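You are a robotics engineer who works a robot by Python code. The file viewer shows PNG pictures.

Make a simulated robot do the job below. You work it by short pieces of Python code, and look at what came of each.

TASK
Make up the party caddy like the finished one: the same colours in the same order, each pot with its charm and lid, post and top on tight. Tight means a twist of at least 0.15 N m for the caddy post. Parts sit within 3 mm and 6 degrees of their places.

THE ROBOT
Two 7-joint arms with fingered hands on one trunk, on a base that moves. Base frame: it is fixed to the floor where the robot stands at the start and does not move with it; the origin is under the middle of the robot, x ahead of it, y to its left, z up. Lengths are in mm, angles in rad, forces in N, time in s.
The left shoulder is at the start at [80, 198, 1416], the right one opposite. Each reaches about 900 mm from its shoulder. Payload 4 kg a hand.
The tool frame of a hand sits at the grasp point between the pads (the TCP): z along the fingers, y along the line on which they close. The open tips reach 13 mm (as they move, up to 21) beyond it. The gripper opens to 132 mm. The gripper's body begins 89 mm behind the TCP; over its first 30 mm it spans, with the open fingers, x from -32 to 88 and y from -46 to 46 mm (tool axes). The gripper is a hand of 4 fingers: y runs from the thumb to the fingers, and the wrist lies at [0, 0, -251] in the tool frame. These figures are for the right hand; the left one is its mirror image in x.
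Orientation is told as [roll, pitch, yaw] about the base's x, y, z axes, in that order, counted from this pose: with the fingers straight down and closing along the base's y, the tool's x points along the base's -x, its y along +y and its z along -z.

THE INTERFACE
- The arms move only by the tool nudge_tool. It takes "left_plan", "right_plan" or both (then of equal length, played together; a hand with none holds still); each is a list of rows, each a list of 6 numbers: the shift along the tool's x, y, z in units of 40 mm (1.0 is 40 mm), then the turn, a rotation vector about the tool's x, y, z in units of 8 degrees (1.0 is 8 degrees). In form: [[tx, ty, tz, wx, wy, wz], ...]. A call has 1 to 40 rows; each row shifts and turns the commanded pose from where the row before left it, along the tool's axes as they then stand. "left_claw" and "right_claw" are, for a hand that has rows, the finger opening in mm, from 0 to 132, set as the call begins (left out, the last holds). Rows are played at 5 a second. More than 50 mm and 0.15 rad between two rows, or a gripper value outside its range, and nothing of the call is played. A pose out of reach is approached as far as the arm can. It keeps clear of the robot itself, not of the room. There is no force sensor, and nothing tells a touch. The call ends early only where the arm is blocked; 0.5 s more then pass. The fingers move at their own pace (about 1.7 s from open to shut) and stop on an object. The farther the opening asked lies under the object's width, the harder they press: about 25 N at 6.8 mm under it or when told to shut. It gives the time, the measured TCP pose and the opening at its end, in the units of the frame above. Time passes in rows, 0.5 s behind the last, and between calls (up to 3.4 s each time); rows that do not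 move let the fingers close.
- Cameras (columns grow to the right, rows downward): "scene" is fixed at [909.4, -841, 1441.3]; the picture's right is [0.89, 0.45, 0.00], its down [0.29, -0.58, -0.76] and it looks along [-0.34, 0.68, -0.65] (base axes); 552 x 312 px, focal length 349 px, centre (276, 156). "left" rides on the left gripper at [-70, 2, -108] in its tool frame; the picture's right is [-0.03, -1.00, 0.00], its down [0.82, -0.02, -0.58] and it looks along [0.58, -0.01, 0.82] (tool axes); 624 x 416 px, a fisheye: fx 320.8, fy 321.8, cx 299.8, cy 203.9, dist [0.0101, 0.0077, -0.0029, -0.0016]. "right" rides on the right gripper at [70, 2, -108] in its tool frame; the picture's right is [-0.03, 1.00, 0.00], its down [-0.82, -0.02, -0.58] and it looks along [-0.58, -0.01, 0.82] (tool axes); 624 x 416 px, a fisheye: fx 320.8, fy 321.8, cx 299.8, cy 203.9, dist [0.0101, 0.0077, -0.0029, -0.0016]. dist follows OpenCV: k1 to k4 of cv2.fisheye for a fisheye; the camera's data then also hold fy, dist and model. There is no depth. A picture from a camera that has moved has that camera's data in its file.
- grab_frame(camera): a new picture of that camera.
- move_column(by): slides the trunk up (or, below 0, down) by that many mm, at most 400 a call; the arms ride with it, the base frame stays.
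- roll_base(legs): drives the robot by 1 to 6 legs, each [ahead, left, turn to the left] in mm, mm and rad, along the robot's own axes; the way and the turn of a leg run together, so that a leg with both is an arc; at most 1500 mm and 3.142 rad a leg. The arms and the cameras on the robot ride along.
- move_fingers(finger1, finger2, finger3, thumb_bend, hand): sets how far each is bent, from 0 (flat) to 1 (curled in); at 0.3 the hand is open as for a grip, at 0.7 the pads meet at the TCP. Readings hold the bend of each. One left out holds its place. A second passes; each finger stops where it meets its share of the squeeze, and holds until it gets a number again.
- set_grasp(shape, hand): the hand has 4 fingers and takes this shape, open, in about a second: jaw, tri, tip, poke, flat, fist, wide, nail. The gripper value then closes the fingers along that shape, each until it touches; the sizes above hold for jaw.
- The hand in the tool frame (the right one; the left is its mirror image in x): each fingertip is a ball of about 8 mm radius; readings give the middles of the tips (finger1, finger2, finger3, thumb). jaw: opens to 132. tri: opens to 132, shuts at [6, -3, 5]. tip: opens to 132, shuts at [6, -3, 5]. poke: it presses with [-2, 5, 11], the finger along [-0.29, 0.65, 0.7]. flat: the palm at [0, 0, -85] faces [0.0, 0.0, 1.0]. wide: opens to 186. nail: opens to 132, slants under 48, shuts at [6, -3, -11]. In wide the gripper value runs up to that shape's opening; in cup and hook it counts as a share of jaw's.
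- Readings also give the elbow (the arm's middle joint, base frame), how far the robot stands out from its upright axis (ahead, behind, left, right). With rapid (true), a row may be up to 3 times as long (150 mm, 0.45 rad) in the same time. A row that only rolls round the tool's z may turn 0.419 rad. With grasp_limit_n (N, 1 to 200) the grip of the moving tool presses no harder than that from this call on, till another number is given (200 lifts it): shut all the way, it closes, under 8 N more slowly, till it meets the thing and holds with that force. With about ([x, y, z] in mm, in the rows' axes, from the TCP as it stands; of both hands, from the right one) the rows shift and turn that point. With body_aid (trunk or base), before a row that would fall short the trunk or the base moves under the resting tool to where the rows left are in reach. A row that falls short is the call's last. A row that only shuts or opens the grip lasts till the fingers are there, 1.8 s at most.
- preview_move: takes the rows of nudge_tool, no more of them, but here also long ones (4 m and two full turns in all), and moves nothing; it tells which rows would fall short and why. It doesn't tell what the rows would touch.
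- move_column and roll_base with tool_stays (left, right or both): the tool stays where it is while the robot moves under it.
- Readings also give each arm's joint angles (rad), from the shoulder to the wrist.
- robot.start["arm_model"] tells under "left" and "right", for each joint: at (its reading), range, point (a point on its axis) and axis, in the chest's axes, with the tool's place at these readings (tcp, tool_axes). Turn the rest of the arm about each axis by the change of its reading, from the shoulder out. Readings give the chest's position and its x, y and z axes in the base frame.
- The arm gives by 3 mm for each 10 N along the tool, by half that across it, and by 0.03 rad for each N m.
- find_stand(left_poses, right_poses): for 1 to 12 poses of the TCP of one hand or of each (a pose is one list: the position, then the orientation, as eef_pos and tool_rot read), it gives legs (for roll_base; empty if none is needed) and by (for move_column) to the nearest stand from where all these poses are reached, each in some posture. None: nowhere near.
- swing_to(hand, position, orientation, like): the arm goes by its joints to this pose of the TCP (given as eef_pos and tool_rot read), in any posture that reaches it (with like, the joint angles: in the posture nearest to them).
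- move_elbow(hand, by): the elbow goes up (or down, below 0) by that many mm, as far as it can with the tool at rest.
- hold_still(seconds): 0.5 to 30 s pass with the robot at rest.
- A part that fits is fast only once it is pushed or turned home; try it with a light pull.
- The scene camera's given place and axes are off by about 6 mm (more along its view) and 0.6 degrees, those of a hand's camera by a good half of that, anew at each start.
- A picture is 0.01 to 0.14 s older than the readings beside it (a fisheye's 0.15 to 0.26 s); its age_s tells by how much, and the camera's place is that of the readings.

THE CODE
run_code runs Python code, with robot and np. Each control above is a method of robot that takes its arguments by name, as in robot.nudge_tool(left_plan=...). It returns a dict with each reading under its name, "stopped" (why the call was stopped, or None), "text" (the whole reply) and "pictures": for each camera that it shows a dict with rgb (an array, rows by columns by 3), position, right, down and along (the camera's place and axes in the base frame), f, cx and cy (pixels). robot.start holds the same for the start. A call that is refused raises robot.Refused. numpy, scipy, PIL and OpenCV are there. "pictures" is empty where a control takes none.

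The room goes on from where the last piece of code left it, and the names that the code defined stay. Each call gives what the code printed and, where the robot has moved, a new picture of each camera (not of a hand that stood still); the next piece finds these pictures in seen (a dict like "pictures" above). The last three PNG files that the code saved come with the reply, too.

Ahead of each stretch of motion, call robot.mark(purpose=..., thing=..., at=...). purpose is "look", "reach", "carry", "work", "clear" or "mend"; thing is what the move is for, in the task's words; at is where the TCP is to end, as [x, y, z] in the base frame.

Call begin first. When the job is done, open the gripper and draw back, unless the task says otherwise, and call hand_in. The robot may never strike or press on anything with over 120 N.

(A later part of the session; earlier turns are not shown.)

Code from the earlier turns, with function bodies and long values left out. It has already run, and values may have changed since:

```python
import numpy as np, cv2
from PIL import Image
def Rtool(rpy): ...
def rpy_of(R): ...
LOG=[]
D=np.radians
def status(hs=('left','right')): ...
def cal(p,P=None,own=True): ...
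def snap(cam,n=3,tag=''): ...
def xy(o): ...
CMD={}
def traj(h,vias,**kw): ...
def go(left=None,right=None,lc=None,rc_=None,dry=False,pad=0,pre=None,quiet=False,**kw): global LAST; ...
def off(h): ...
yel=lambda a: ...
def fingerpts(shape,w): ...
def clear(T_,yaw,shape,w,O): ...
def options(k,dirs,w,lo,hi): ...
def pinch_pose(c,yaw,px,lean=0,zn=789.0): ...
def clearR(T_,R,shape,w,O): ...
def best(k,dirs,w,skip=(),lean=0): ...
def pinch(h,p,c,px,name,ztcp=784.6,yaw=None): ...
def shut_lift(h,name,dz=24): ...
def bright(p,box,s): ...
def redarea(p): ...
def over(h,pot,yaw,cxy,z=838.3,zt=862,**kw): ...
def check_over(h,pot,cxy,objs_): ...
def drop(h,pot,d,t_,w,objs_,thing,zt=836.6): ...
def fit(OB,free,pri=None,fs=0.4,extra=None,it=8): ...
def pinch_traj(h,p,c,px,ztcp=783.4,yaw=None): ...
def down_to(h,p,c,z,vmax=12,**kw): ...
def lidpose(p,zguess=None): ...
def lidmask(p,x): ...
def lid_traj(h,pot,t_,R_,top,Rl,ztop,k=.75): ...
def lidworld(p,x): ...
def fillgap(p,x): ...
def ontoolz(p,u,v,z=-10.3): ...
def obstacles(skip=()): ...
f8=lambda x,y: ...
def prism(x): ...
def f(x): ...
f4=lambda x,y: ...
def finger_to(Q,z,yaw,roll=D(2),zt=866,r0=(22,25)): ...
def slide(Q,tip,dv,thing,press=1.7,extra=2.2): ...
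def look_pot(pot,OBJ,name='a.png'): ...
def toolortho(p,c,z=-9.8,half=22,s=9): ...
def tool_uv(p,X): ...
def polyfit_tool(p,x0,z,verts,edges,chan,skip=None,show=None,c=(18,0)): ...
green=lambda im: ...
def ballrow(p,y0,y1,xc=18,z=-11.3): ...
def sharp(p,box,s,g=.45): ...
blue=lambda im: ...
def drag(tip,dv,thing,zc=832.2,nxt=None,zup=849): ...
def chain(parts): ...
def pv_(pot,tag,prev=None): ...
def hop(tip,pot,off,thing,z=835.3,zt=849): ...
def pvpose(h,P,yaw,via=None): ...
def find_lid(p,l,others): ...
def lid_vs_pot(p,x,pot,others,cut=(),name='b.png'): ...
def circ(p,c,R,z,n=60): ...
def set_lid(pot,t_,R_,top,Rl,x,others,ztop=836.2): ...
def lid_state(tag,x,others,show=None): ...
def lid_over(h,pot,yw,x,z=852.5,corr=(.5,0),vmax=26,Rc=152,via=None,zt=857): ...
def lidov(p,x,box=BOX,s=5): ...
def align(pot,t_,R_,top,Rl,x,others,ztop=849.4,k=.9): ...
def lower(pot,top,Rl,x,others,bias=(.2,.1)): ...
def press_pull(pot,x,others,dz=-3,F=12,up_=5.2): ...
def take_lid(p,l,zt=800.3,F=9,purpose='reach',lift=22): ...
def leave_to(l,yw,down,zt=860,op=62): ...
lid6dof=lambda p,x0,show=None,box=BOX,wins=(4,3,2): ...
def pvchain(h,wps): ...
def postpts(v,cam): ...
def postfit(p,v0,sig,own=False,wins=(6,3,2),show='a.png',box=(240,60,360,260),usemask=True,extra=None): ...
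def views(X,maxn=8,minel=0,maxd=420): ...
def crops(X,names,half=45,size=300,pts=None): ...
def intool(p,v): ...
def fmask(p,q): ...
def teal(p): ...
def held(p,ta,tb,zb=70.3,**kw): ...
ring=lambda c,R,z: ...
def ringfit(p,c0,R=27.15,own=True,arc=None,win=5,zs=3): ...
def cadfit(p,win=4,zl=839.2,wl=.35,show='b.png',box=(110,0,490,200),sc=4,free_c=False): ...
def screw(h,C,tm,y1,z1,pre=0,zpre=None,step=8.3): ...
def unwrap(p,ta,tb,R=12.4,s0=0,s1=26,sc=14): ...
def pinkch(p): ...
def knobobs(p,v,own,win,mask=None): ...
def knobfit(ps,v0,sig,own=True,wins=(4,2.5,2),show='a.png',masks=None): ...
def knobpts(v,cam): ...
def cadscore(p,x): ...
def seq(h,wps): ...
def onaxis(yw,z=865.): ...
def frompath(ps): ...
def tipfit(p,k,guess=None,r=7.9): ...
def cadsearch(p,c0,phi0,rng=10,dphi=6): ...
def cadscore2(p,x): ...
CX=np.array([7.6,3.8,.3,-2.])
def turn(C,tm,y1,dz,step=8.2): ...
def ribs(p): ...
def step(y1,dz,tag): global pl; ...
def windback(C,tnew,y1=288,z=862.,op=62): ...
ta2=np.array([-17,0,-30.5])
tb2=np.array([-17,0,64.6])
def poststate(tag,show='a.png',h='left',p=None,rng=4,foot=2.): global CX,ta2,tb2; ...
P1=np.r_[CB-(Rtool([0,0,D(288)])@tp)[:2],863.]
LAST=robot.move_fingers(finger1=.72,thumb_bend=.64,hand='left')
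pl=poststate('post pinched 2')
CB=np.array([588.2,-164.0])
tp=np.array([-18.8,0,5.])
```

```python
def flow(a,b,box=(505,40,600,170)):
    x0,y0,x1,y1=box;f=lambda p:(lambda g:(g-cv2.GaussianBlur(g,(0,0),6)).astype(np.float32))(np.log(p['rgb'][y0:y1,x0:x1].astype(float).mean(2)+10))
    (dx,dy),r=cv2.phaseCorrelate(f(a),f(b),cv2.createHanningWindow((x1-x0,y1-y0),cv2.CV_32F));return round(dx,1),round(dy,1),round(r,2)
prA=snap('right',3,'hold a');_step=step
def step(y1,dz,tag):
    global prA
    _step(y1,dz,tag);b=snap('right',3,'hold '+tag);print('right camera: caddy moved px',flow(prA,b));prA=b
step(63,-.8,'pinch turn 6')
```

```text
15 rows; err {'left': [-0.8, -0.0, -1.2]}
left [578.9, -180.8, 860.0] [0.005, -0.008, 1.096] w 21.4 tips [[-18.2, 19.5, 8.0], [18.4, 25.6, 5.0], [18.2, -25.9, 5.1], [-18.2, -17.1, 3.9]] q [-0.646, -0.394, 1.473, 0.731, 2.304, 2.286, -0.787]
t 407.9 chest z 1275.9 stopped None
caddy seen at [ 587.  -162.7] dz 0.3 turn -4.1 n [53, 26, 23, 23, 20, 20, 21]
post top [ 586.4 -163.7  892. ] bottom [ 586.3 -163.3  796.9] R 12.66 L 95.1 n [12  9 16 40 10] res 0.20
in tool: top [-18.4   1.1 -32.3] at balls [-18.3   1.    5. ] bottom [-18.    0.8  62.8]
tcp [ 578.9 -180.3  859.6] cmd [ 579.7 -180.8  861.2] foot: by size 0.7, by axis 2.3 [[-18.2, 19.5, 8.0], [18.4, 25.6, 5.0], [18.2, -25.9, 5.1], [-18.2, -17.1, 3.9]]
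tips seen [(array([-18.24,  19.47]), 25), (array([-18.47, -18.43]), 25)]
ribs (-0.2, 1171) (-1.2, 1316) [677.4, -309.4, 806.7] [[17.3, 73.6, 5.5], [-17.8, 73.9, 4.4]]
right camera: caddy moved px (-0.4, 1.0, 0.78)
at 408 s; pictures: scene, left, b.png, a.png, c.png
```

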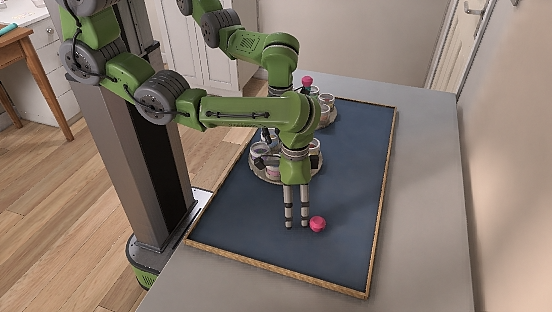

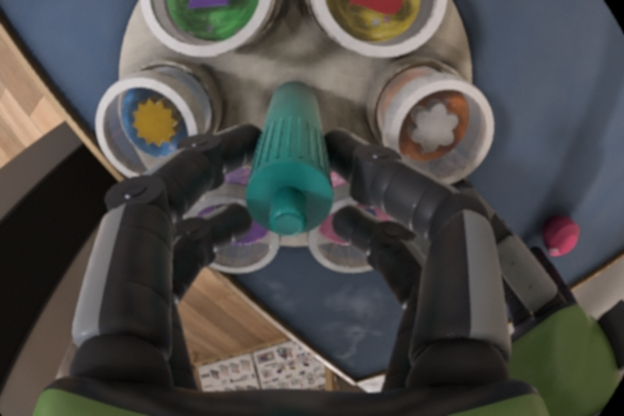

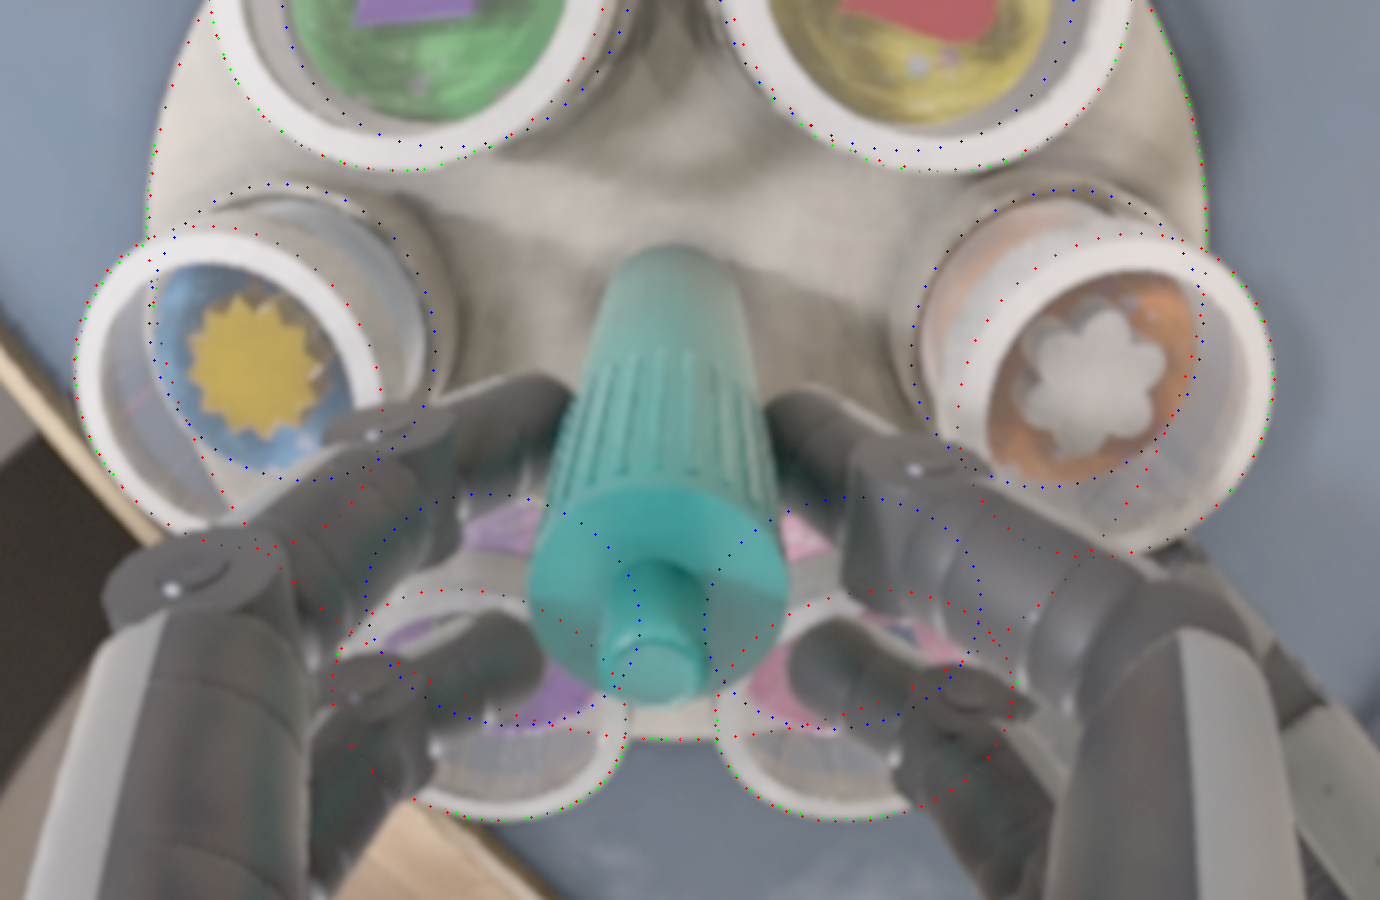

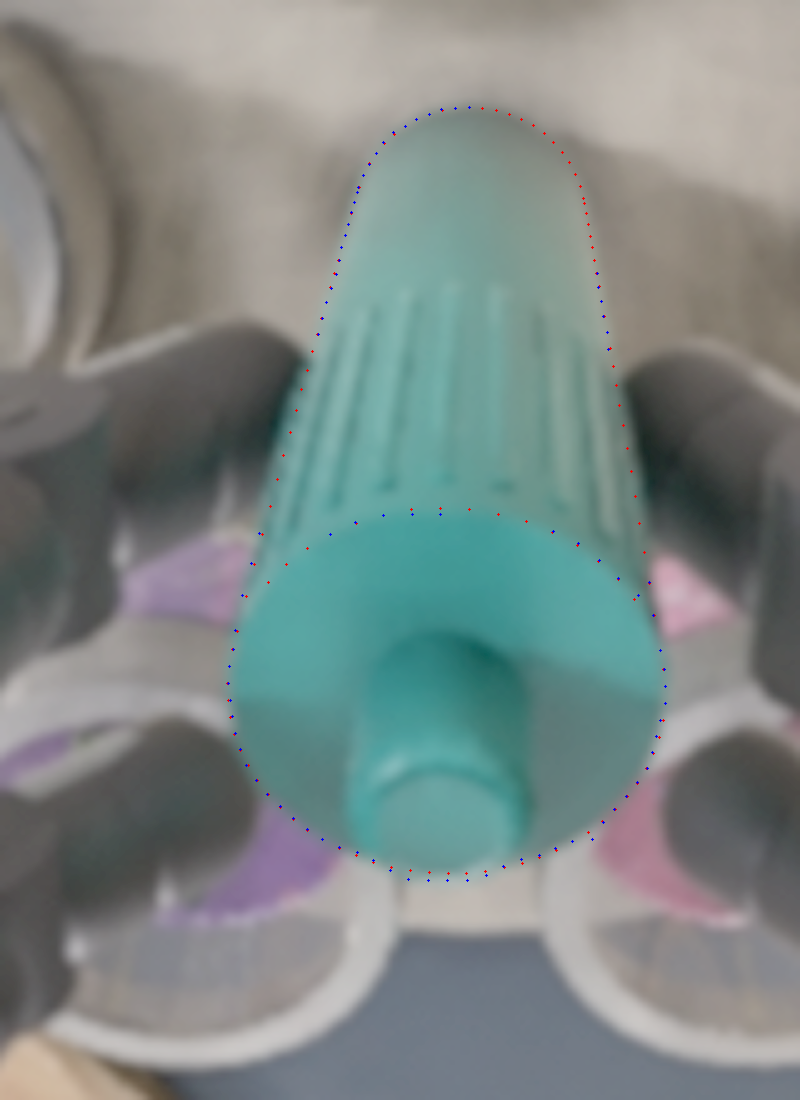

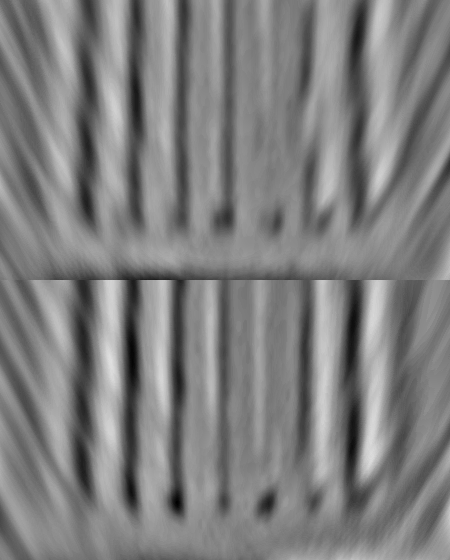

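```python
CB=np.array([587.9,-163.5]);tp=np.array([-18.7,1.0,5.])
step(-42,-.8,'pinch turn 7')
```

```text
14 rows; err {'left': [0.2, 0.8, -1.6]}
left [573.5, -150.9, 858.8] [0.005, -0.001, -0.733] w 21.4 tips [[-18.2, 19.5, 8.0], [18.4, 25.6, 5.0], [18.2, -25.9, 5.1], [-19.1, -17.6, 3.9]] q [-0.586, -0.562, 1.682, 0.637, 2.368, 2.185, -2.609]
t 411.5 chest z 1271.7 stopped None
caddy seen at [ 588.3 -163.3] dz 0.2 turn -3.2 n [31, 28, 7, 24, 17, 30, 12]
post top [ 587.1 -162.1  891.8] bottom [ 587.4 -162.4  796.7] R 12.66 L 95.1 n [13 17 12 37 14] res 0.21
in tool: top [-17.6   1.3 -33.3] at balls [-17.7   1.1   5. ] bottom [-17.9   0.8  61.8]
tcp [ 573.2 -151.2  858.4] cmd [ 573.3 -151.7  860.4] foot: by size 0.5, by axis 2.9 [[-18.2, 19.5, 8.0], [18.4, 25.6, 5.0], [18.2, -25.9, 5.1], [-19.1, -17.6, 3.9]]
tips seen [(array([-18.43,  20.14]), 27), (array([-18.73, -18.21]), 19)]
ribs (-1.2, 1316) (5.2, 1089) [679.3, -308.8, 807.4] [[18.7, 74.4, 4.0], [-17.8, 73.9, 4.4]]
right camera: caddy moved px (-0.1, 0.6, 0.94)
at 411 s; pictures: scene, left, b.png, a.png, c.png
```

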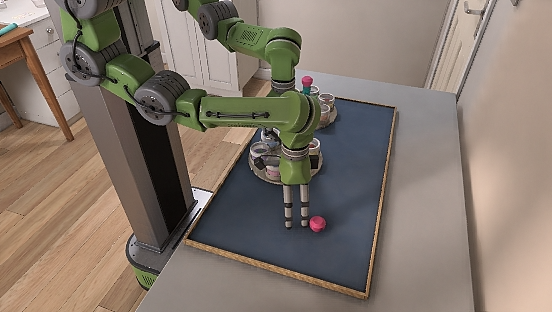

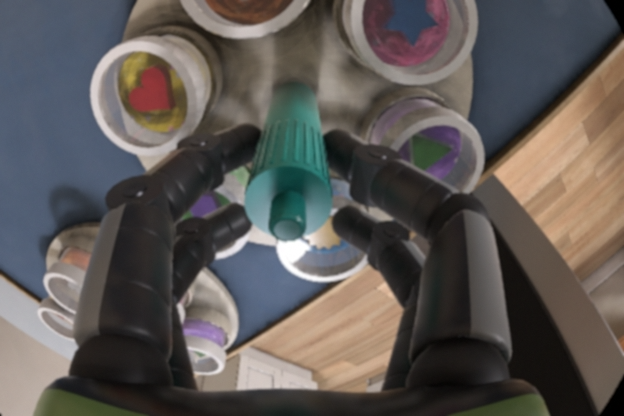

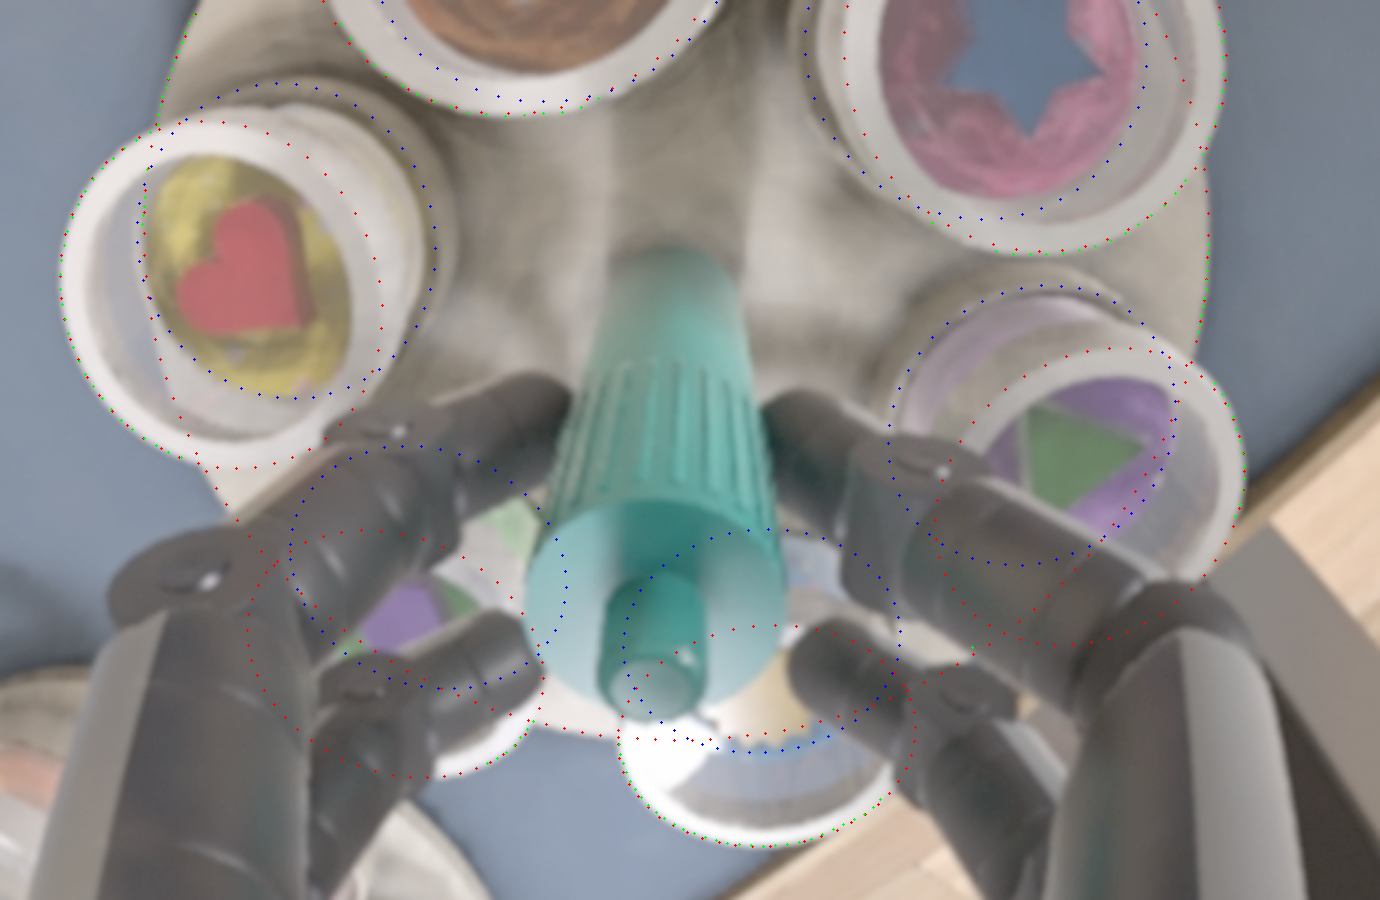

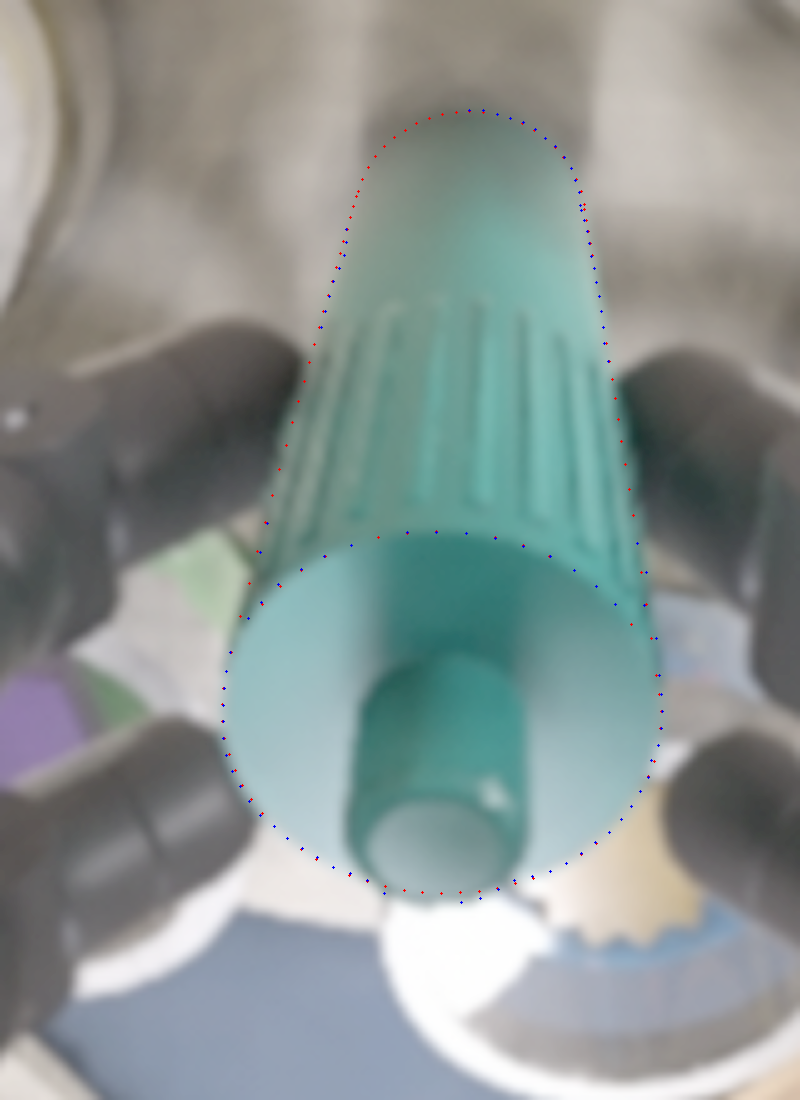

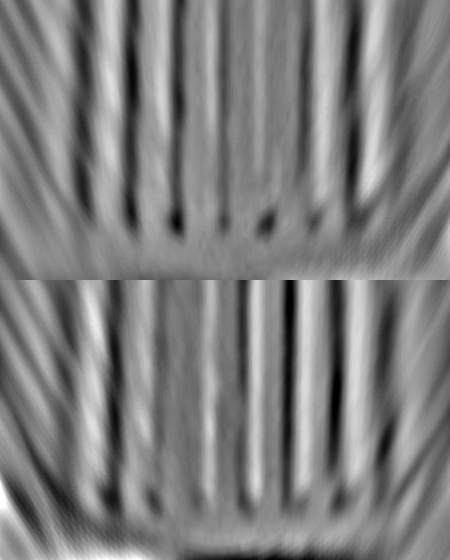

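```python
G={q_['tag']:q_ for q_ in LOG[-40:]}
def edge(p,box,s=6):
    x0,y0,x1,y1=box;g=np.log(cv2.resize(p['rgb'][y0:y1,x0:x1].astype(float).mean(2),None,fx=s,fy=s,interpolation=cv2.INTER_CUBIC).clip(1)+15);g=cv2.GaussianBlur(g,(0,0),4);e=np.hypot(cv2.Sobel(g,6,1,0),cv2.Sobel(g,6,0,1));return np.clip(e/np.percentile(e,97)*255,0,255).astype(np.uint8)
bx=(170,100,420,250)
a,b,c_=[edge(G[k],bx) for k in('pinch turn 6','pinch turn 7','post pinched 2')]
Image.fromarray(np.dstack([a,b,b])).save('a.png')
Image.fromarray(np.vstack([bright(G[k],(190,105,400,200),6) for k in('pinch turn 6','pinch turn 7')])).save('b.png')
for k in('post pinched 2','pinch turn 5','pinch turn 6','pinch turn 7'): print(k,G[k]['r']['left_tool_rot'],np.round(rpy_of(G[k]['R']),4),G[k]['r']['left_joint angles'],G[k].get('age_s'),{kk:vv for kk,vv in G[k]['r'].items() if 'bend' in kk})
print(LAST['text'][:1500])
```

```text
post pinched 2 [0.0, 0.001, -1.255] [ 8.0000e-04  1.2000e-03 -1.2532e+00] [-0.56, -0.241, 0.984, 1.29, 1.939, 2.758, 2.693] 0.209 {'left_bend': [0.63, 0.59, 0.59, 0.63], 'right_bend': [0.3, 0.3, 0.3, 0.3]}
pinch turn 5 [0.001, -0.004, 3.065] [ 2.4000e-03 -3.9000e-03  3.0665e+00] [-0.576, -0.237, 1.227, 0.906, 2.208, 2.436, 1.014] 0.232 {'left_bend': [0.63, 0.59, 0.59, 0.63], 'right_bend': [0.3, 0.3, 0.3, 0.3]}
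pinch turn 6 [0.005, -0.008, 1.096] [ 0.0062 -0.0078  1.096 ] [-0.646, -0.394, 1.473, 0.731, 2.304, 2.286, -0.787] 0.223 {'left_bend': [0.62, 0.59, 0.59, 0.63], 'right_bend': [0.3, 0.3, 0.3, 0.3]}
pinch turn 7 [0.005, -0.001, -0.733] [ 0.0053 -0.0018 -0.7316] [-0.586, -0.562, 1.682, 0.637, 2.368, 2.185, -2.609] 0.231 {'left_bend': [0.62, 0.59, 0.59, 0.63], 'right_bend': [0.3, 0.3, 0.3, 0.3]}
time_s: 411.5
left_eef_pos: [573.5, -150.9, 858.8]
left_tool_rot: [0.005, -0.001, -0.733]
left_width: 21.4
left_shape: fingers
left_bend: [0.62, 0.59, 0.59, 0.63]
left_fingertips: [[-18.2, 19.5, 8.0], [18.4, 25.6, 5.0], [18.2, -25.9, 5.1], [-19.1, -17.6, 3.9]]
left_joint angles: [-0.586, -0.562, 1.682, 0.637, 2.368, 2.185, -2.609]
left_elbow: [296.2, -14.7, 1088.5]
right_eef_pos: [679.3, -308.8, 807.4]
right_tool_rot: [0.009, 0.002, 0.551]
right_width: 132.1
right_shape: jaw
right_bend: [0.3, 0.3, 0.3, 0.3]
right_fingertips: [[18.7, 74.4, 4.0], [-17.8, 73.9, 4.4], [-17.5, -74.1, 5.1], [17.4, -75.1, 5.3]]
right_joint angles: [-0.028, -0.326, 1.241, 0.841, 2.377, 2.196, 0.4]
right_elbow: [376.6, -358.2, 1039.8]
left joints allow a turn about the tool's z of: [0.349, -6.109]
trunk travel left (down, up): [-681.0, 159.0]
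robot x, y, heading: [170.7, -185.1, 0.124]
stands out: [549.0, 275.0, 326.0, 275.0]
chest position: [173.2, -185.9, 1271.7]
chest axes: [[0.9924, 0.1228, -0.0011], [-0.1228, 0.9924, 0.0005], [0.0012, -0.0004, 1.0]]
at 411 s; pictures: a.png, b.png
```

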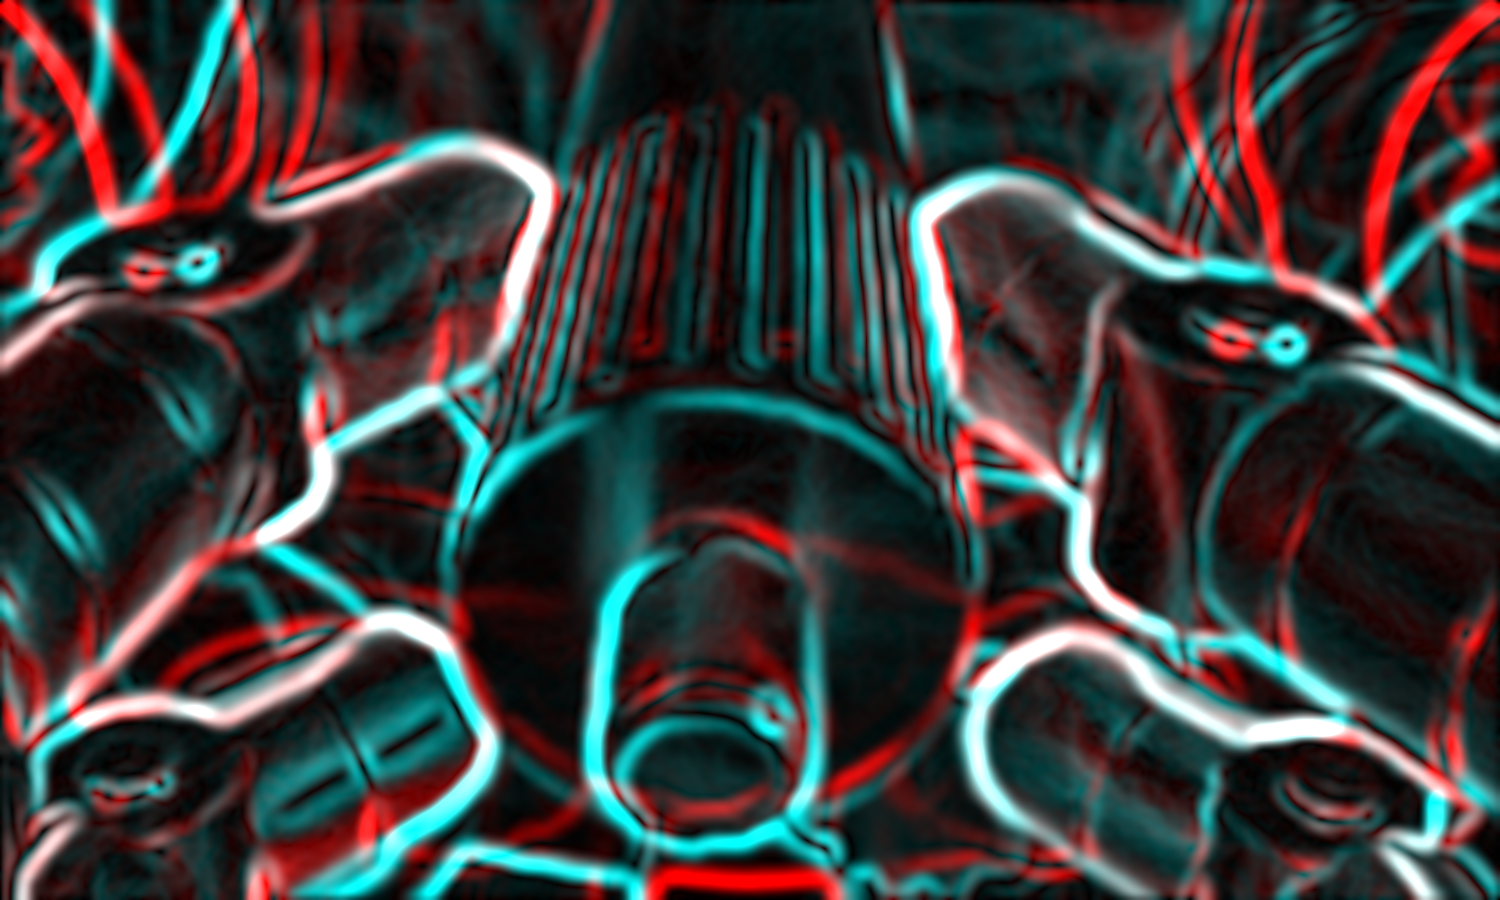

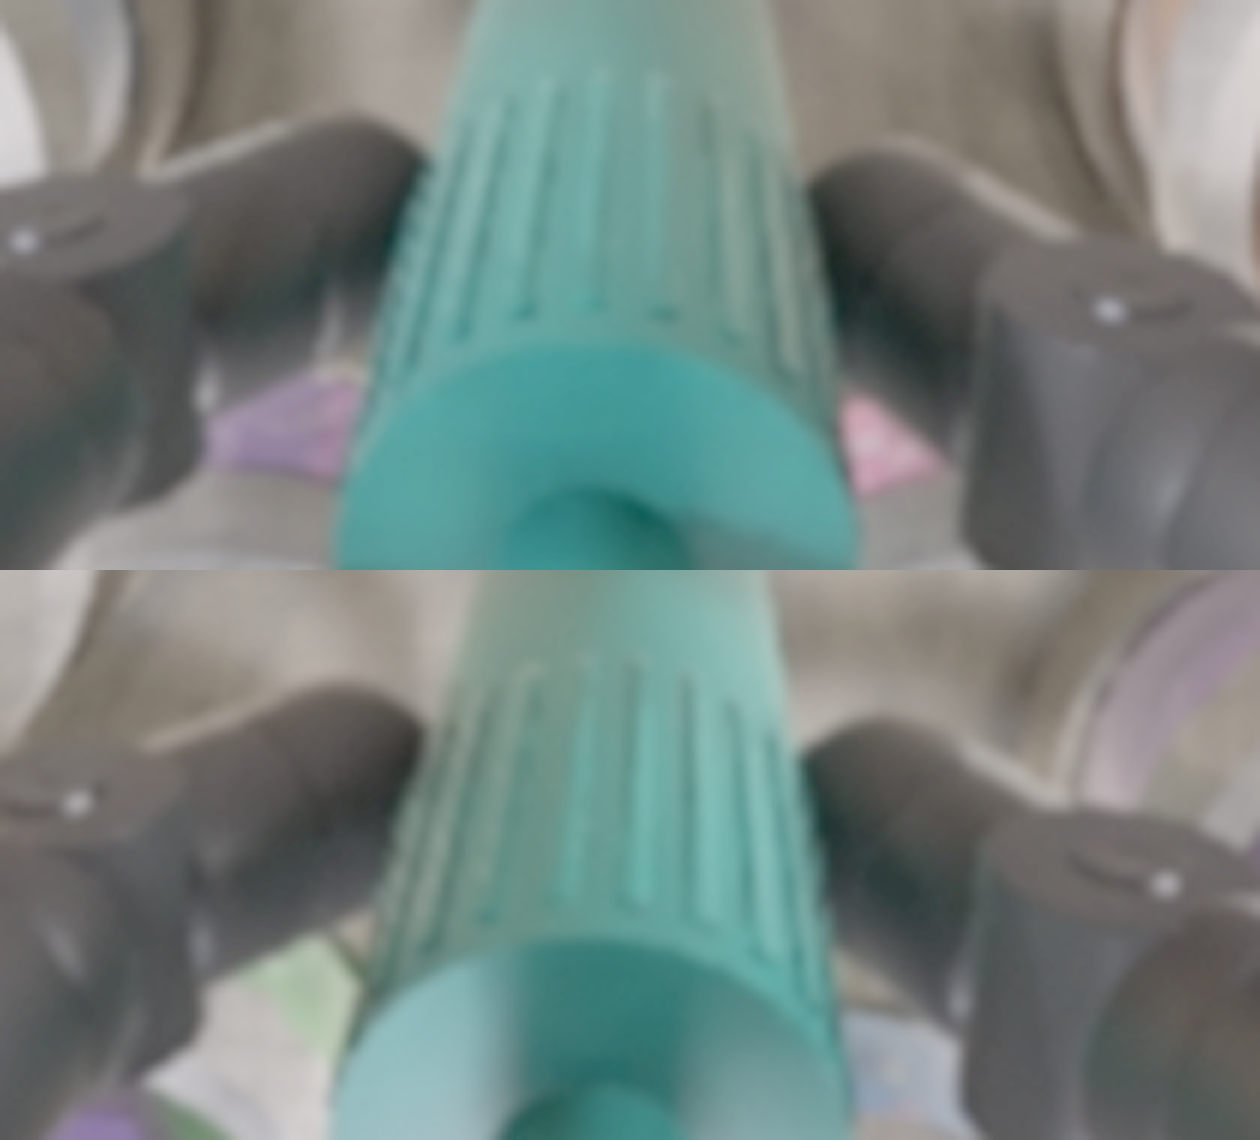

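```python
def twist(angs,dz=0,pad=0,tag=''):
    global pl,prA
    P0,e0=CMD['left'];ps=[(P0,e0)];y=e0[2]
    for i,a in enumerate(angs):
        y-=D(a);ps.append((np.r_[CB-(Rtool([0,0,y])@tp)[:2],P0[2]+dz*(i+1)/len(angs)],np.array([0,0,y])))
    robot.mark(purpose='work',thing='post',at=[float(v_) for v_ in ps[-1][0]]);go(left=frompath(ps),pad=pad)
    old=pl;pl=poststate(tag,foot=.5);print('ribs',ribs(old),ribs(pl))
    b=snap('right',3,'hold '+tag);print('right camera: caddy moved px',flow(prA,b));prA=b
    Image.fromarray(np.vstack([unwrap(q_,*q_['_post'],s1=20) for q_ in(old,pl)])).save('c.png')
    a,b=[edge(k,bx) for k in(old,pl)];Image.fromarray(np.dstack([a,b,b])).save('a.png')
twist([5,5],tag='twist 1')
```

```text
2 rows; err {'left': [-1.3, 0.8, -1.6]}
left [574.3, -148.6, 858.8] [0.001, 0.001, -0.91] w 21.3 tips [[-18.2, 19.5, 8.0], [18.4, 25.6, 5.0], [18.2, -25.9, 5.1], [-19.1, -17.6, 3.9]] q [-0.578, -0.539, 1.634, 0.696, 2.335, 2.243, -2.829]
t 412.4 chest z 1267.1 stopped None
caddy seen at [ 587.3 -163.8] dz 0.3 turn -3.7 n [40, 22, 20, 22, 21, 23, 18]
post top [ 586.3 -162.8  891.9] bottom [ 586.7 -163.   796.8] R 12.66 L 95.1 n [14 17  8 36 11] res 0.28
in tool: top [-17.6   1.1 -33.4] at balls [-17.8   1.1   5. ] bottom [-18.1   1.2  61.7]
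tcp [ 574.6 -149.5  858.5] cmd [ 575.6 -149.4  860.4] foot: by size 0.5, by axis 2.5 [[-18.2, 19.5, 8.0], [18.4, 25.6, 5.0], [18.2, -25.9, 5.1], [-19.1, -17.6, 3.9]]
tips seen [(array([-18.41,  20.08]), 28), (array([-18.93, -18.44]), 19)]
ribs (5.2, 1089) (5.1, 1410)
right camera: caddy moved px (0.4, 0.4, 0.93)
at 412 s; pictures: scene, left, b.png, c.png, a.png
```

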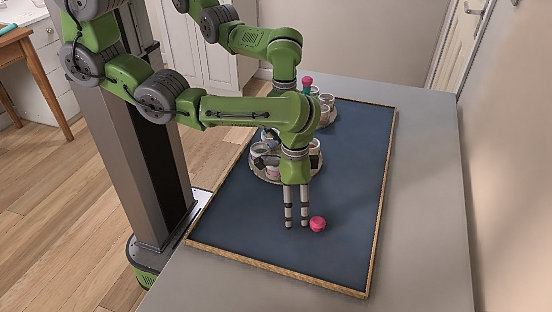

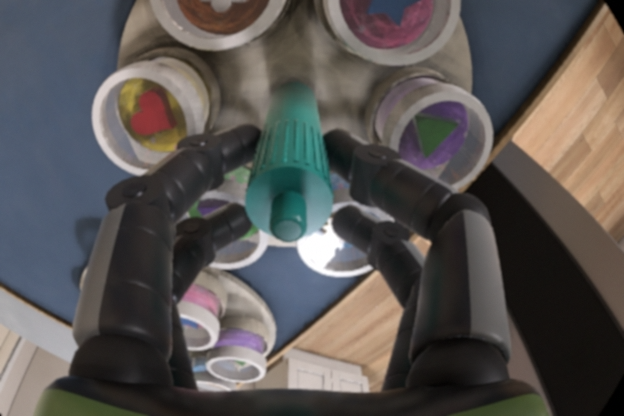

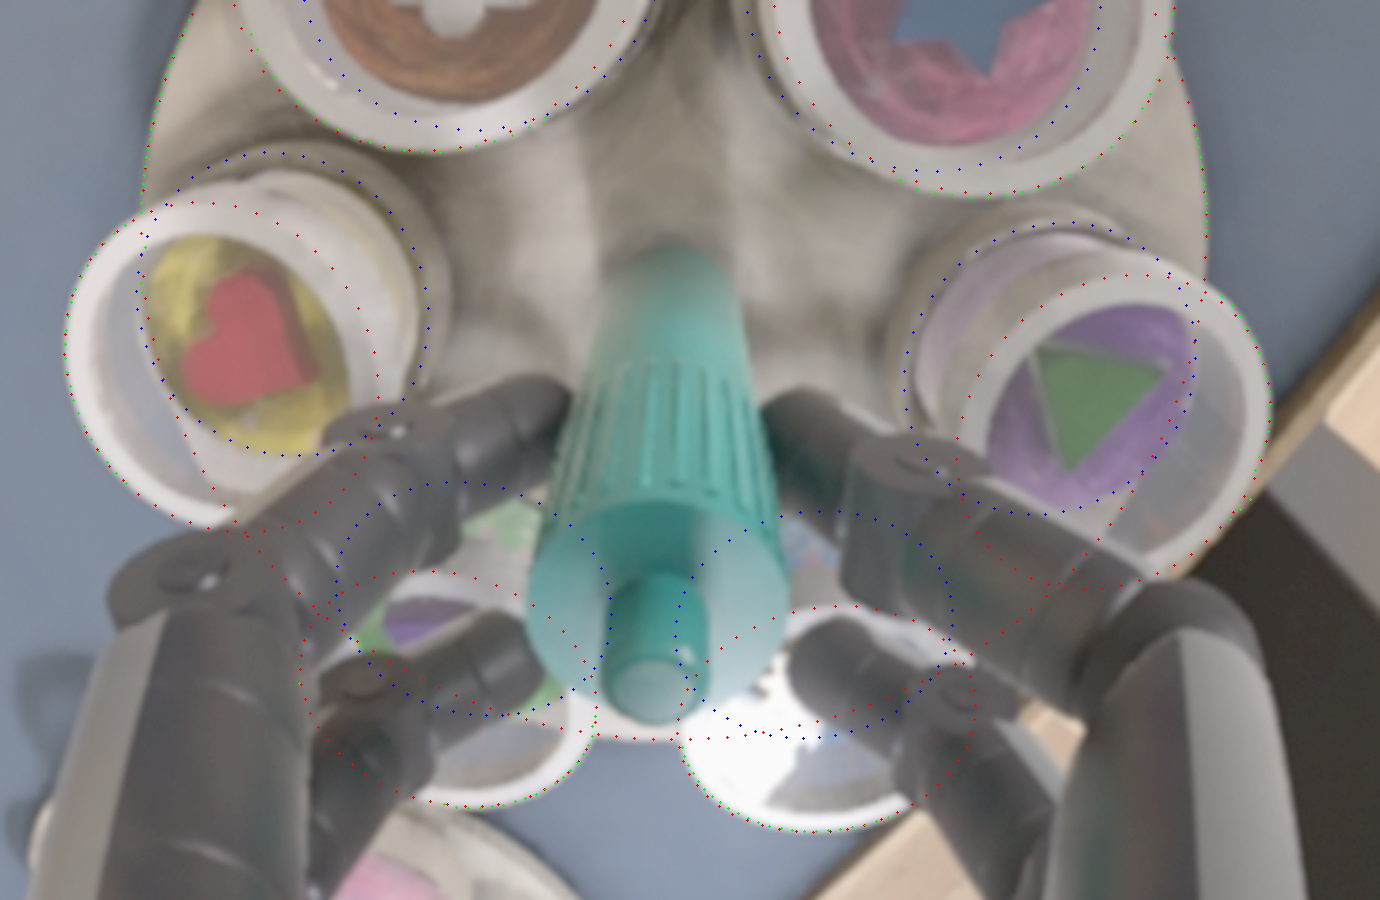

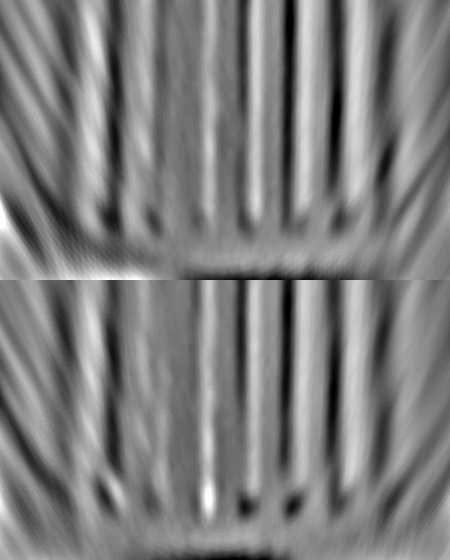

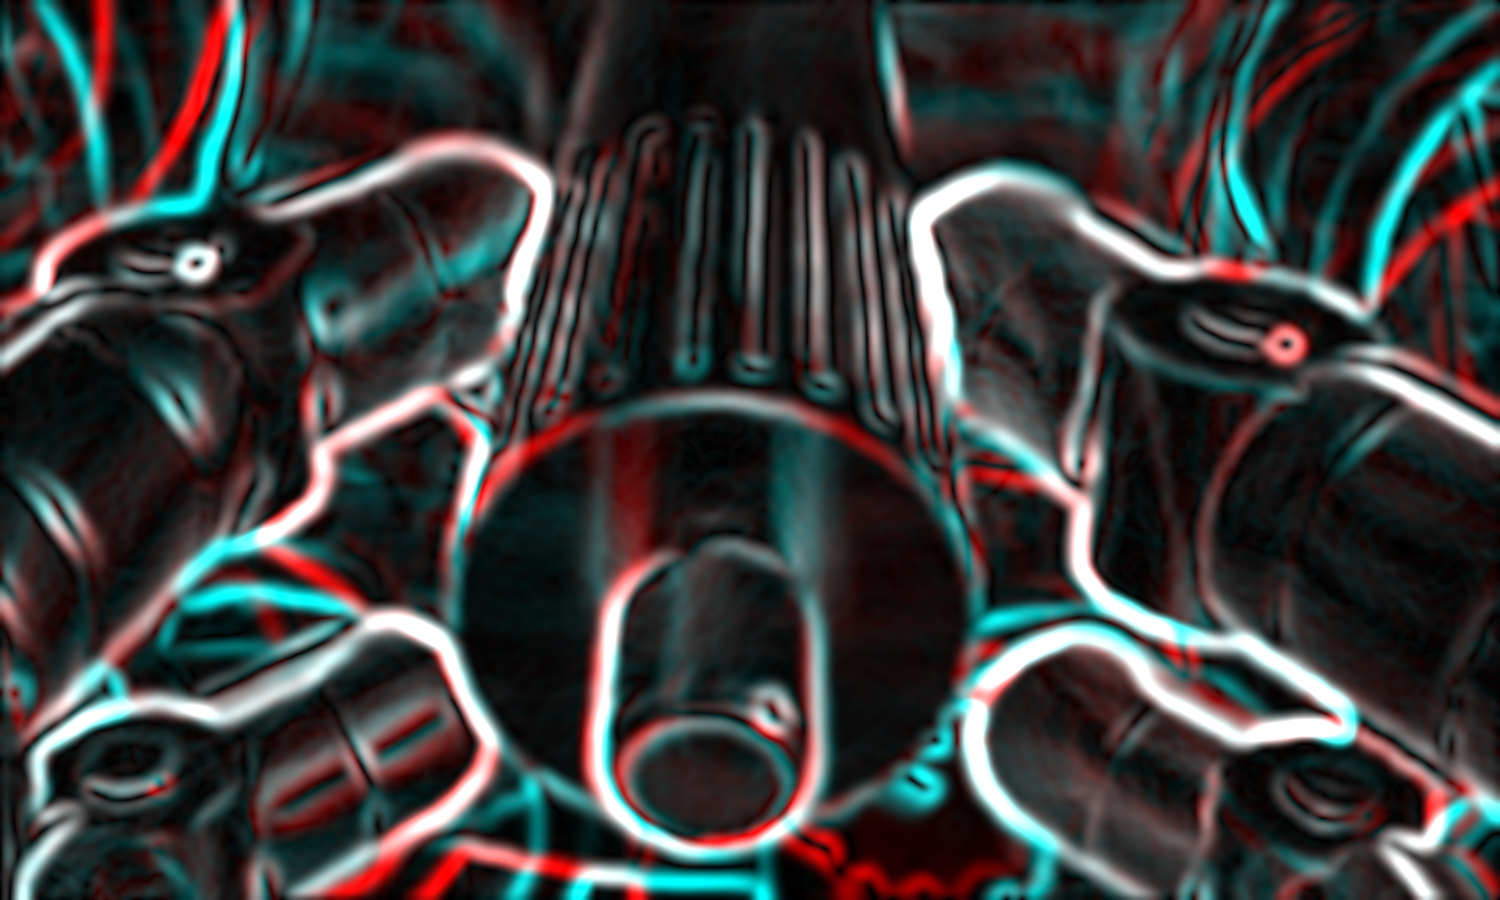

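```python
CB=np.array([587.9,-163.4]);tp=np.array([-18.4,0,5.])
windback(CB,tp,z=863.,op=40)
LAST=robot.move_fingers(finger1=.72,thumb_bend=.645,hand='left');status();print(LAST['left_bend'])
pl=poststate('post pinched 3',foot=.5);print(ribs(pl));prA=snap('right',3,'hold c')
```

```text
24 rows; err {'left': [-0.5, -1.1, -3.7]}
left [581.7, -147.0, 859.3] [0.001, 0.004, -1.257] w 40.6 tips [[-17.9, 28.7, 5.4], [17.9, 28.0, 6.1], [18.0, -27.8, 5.1], [-19.3, -28.4, 5.6]] q [-0.562, -0.241, 0.998, 1.276, 1.93, 2.766, 2.684]
t 418.4 chest z 1266.7 stopped None
left [581.8, -147.3, 859.8] [0.001, 0.004, -1.257] w 21.1 tips [[-18.1, 17.9, 6.9], [17.9, 28.0, 6.1], [18.0, -27.8, 5.1], [-17.4, -18.0, 5.7]] q [-0.564, -0.241, 1.002, 1.274, 1.929, 2.77, 2.683]
right [679.4, -308.6, 807.2] [0.01, 0.0, 0.552] w 131.5 tips [[18.7, 74.4, 4.0], [-17.8, 73.9, 4.4], [-17.5, -74.1, 5.1], [17.4, -75.1, 5.3]] q [-0.03, -0.344, 1.283, 0.813, 2.381, 2.189, 0.403]
t 419.7 chest z 1266.7 stopped None
[0.64, 0.58, 0.58, 0.65]
caddy seen at [ 587.7 -164.4] dz 0.3 turn -3.4 n [42, 10, 33, 13, 31, 6, 40]
post top [ 586.9 -162.7  891.3] bottom [ 587.3 -163.2  796.2] R 12.66 L 95.1 n [16 16  4 36 13] res 0.14
in tool: top [-16.2  -0.4 -31.1] at balls [-16.6  -0.3   5. ] bottom [-17.1  -0.2  64. ]
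tcp [ 582.2 -147.1  860.3] cmd [ 582.2 -145.9  863. ] foot: by size -0.1, by axis 2.5 [[-18.1, 17.9, 6.9], [17.9, 28.0, 6.1], [18.0, -27.8, 5.1], [-17.4, -18.0, 5.7]]
tips seen [(array([-18.5 ,  18.71]), 29), (array([-17.34, -18.47]), 25)]
(0.9, 1062)
at 420 s; pictures: scene, left, b.png, a.png
```

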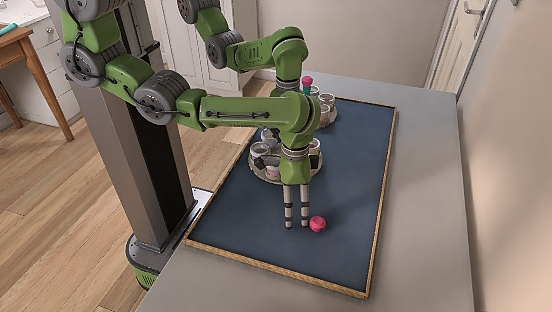

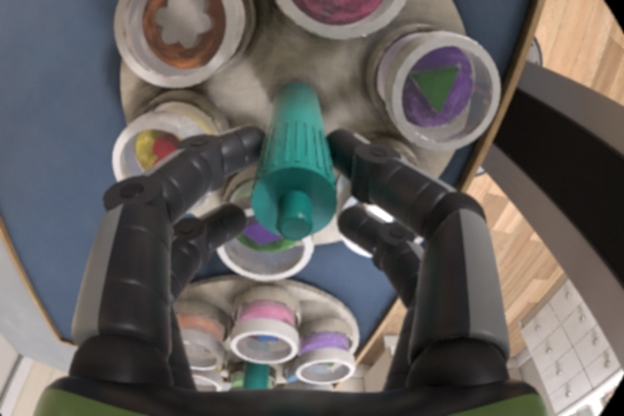

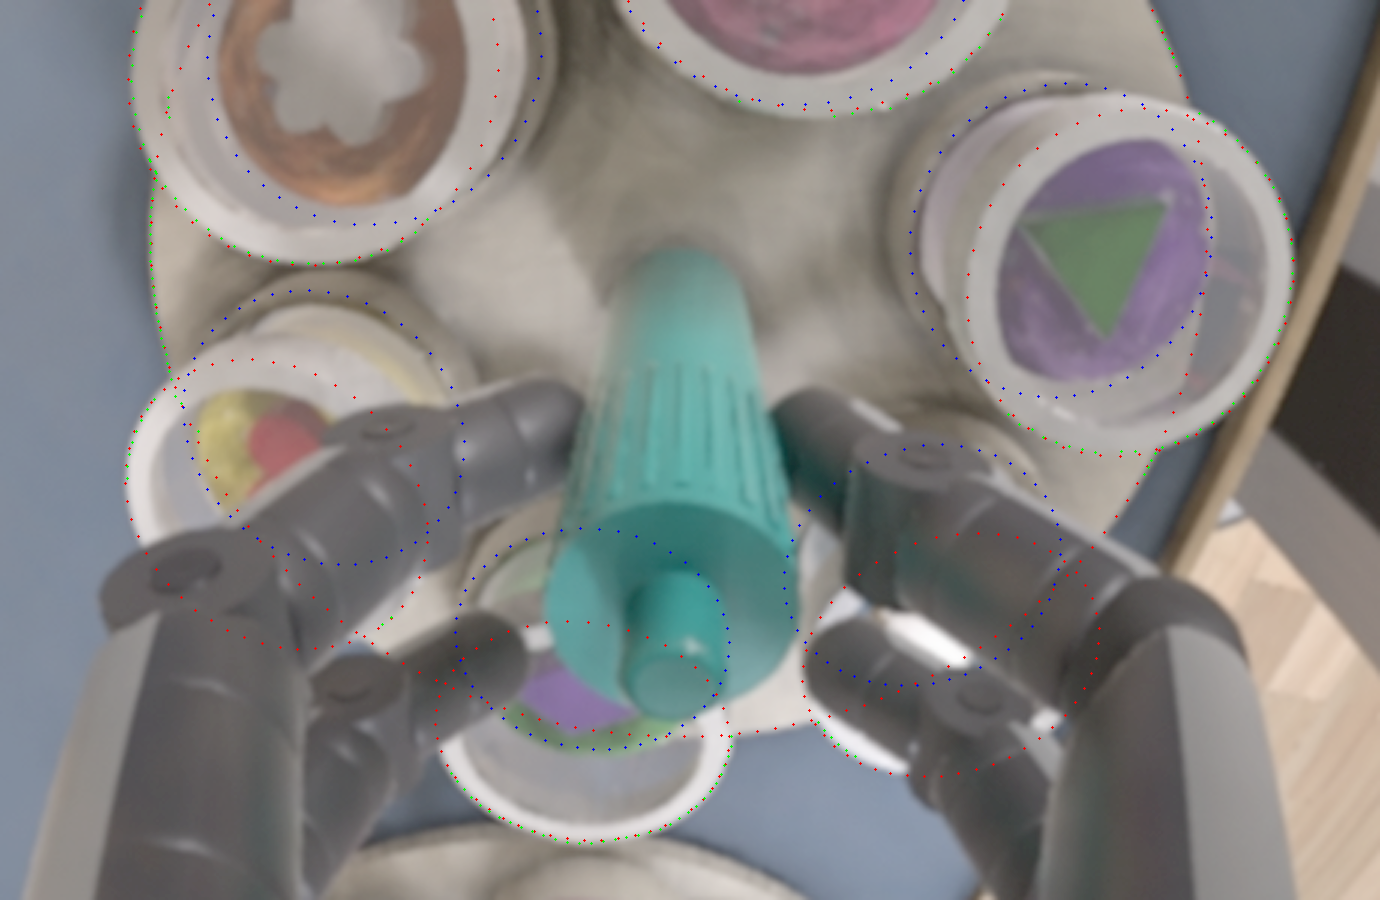

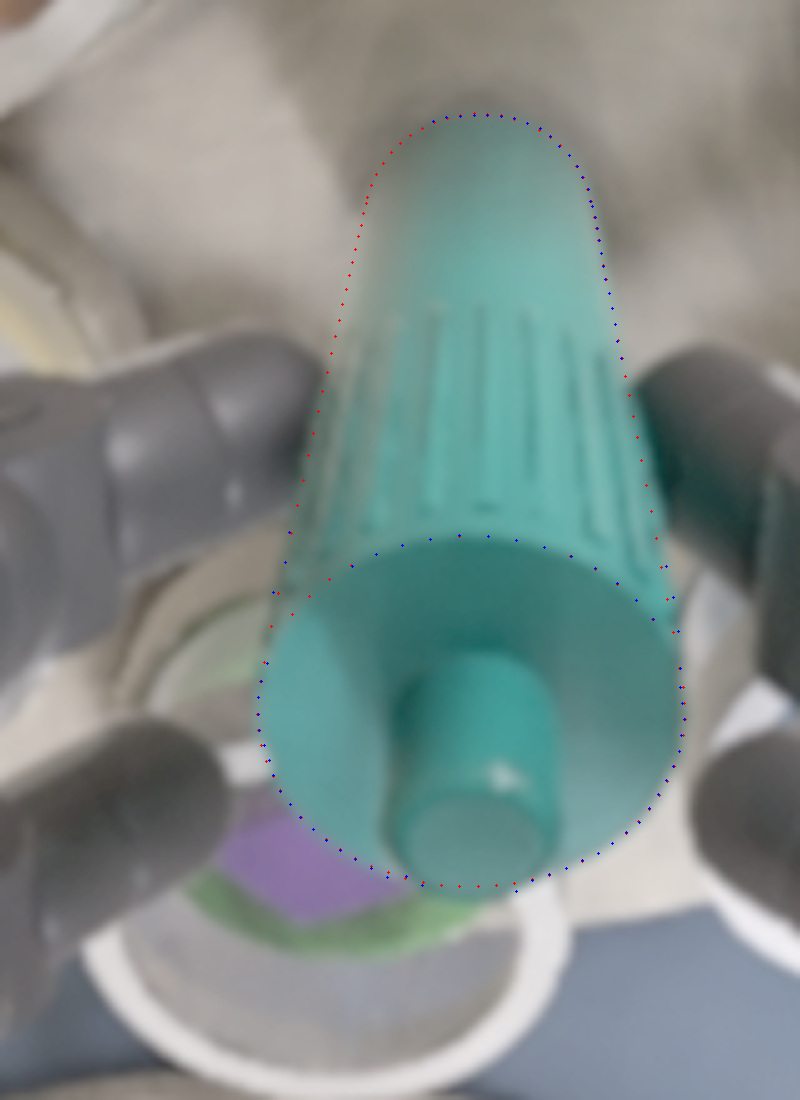

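```python
CB=np.array([587.8,-163.6]);tp=np.array([-17.8,0,5.])
def step(y1,dz,tag):
    global pl,prA
    robot.mark(purpose='work',thing='post',at=[float(v_) for v_ in np.r_[CB-(Rtool([0,0,D(y1)])@tp)[:2],CMD['left'][0][2]+dz]])
    go(left=turn(CB,tp,D(y1),dz));old=pl;pl=poststate(tag,foot=0);print('ribs',ribs(old),ribs(pl),LAST['right_eef_pos'],LAST['right_fingertips'][:2])
    Image.fromarray(np.vstack([unwrap(q_,*q_['_post'],s1=20) for q_ in(old,pl)])).save('c.png')
    b=snap('right',3,'hold '+tag);print('right camera: caddy moved px',flow(prA,b));prA=b
    a,b=[edge(k,bx) for k in(old,pl)];Image.fromarray(np.dstack([a,b,b])).save('a.png')
step(175.5,-.6,'pinch turn 8')
```

```text
15 rows; err {'left': [-1.5, -1.0, -2.9]}
left [604.0, -166.0, 859.5] [-0.002, 0.0, 3.061] w 21.1 tips [[-18.0, 16.2, 6.6], [17.9, 28.0, 6.1], [18.0, -27.8, 5.1], [-19.1, -19.2, 5.6]] q [-0.583, -0.246, 1.23, 0.918, 2.197, 2.445, 1.007]
t 423.2 chest z 1272.3 stopped None
caddy seen at [ 586.7 -164.1] dz 0.2 turn -3.5 n [39, 16, 26, 16, 28, 18, 22]
post top [ 588.  -164.   890.6] bottom [ 587.6 -164.2  795.5] R 12.66 L 95.1 n [24 16 14 36 11] res 0.12
in tool: top [-16.4  -0.6 -31.4] at balls [-16.5  -0.5   5. ] bottom [-16.7  -0.3  63.7]
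tcp [ 604.3 -165.9  859.2] cmd [ 605.5 -165.   862.4] foot: by size -0.7, by axis 1.1 [[-18.0, 16.2, 6.6], [17.9, 28.0, 6.1], [18.0, -27.8, 5.1], [-19.1, -19.2, 5.6]]
tips seen [(array([-17.55,  17.14]), 24), (array([-18.75, -19.85]), 24)]
ribs (0.9, 1062) (-0.7, 720) [679.3, -308.6, 807.4] [[18.7, 74.4, 4.0], [-17.6, 73.6, 5.4]]
right camera: caddy moved px (-0.3, 0.2, 0.69)
at 423 s; pictures: scene, left, b.png, c.png, a.png
```

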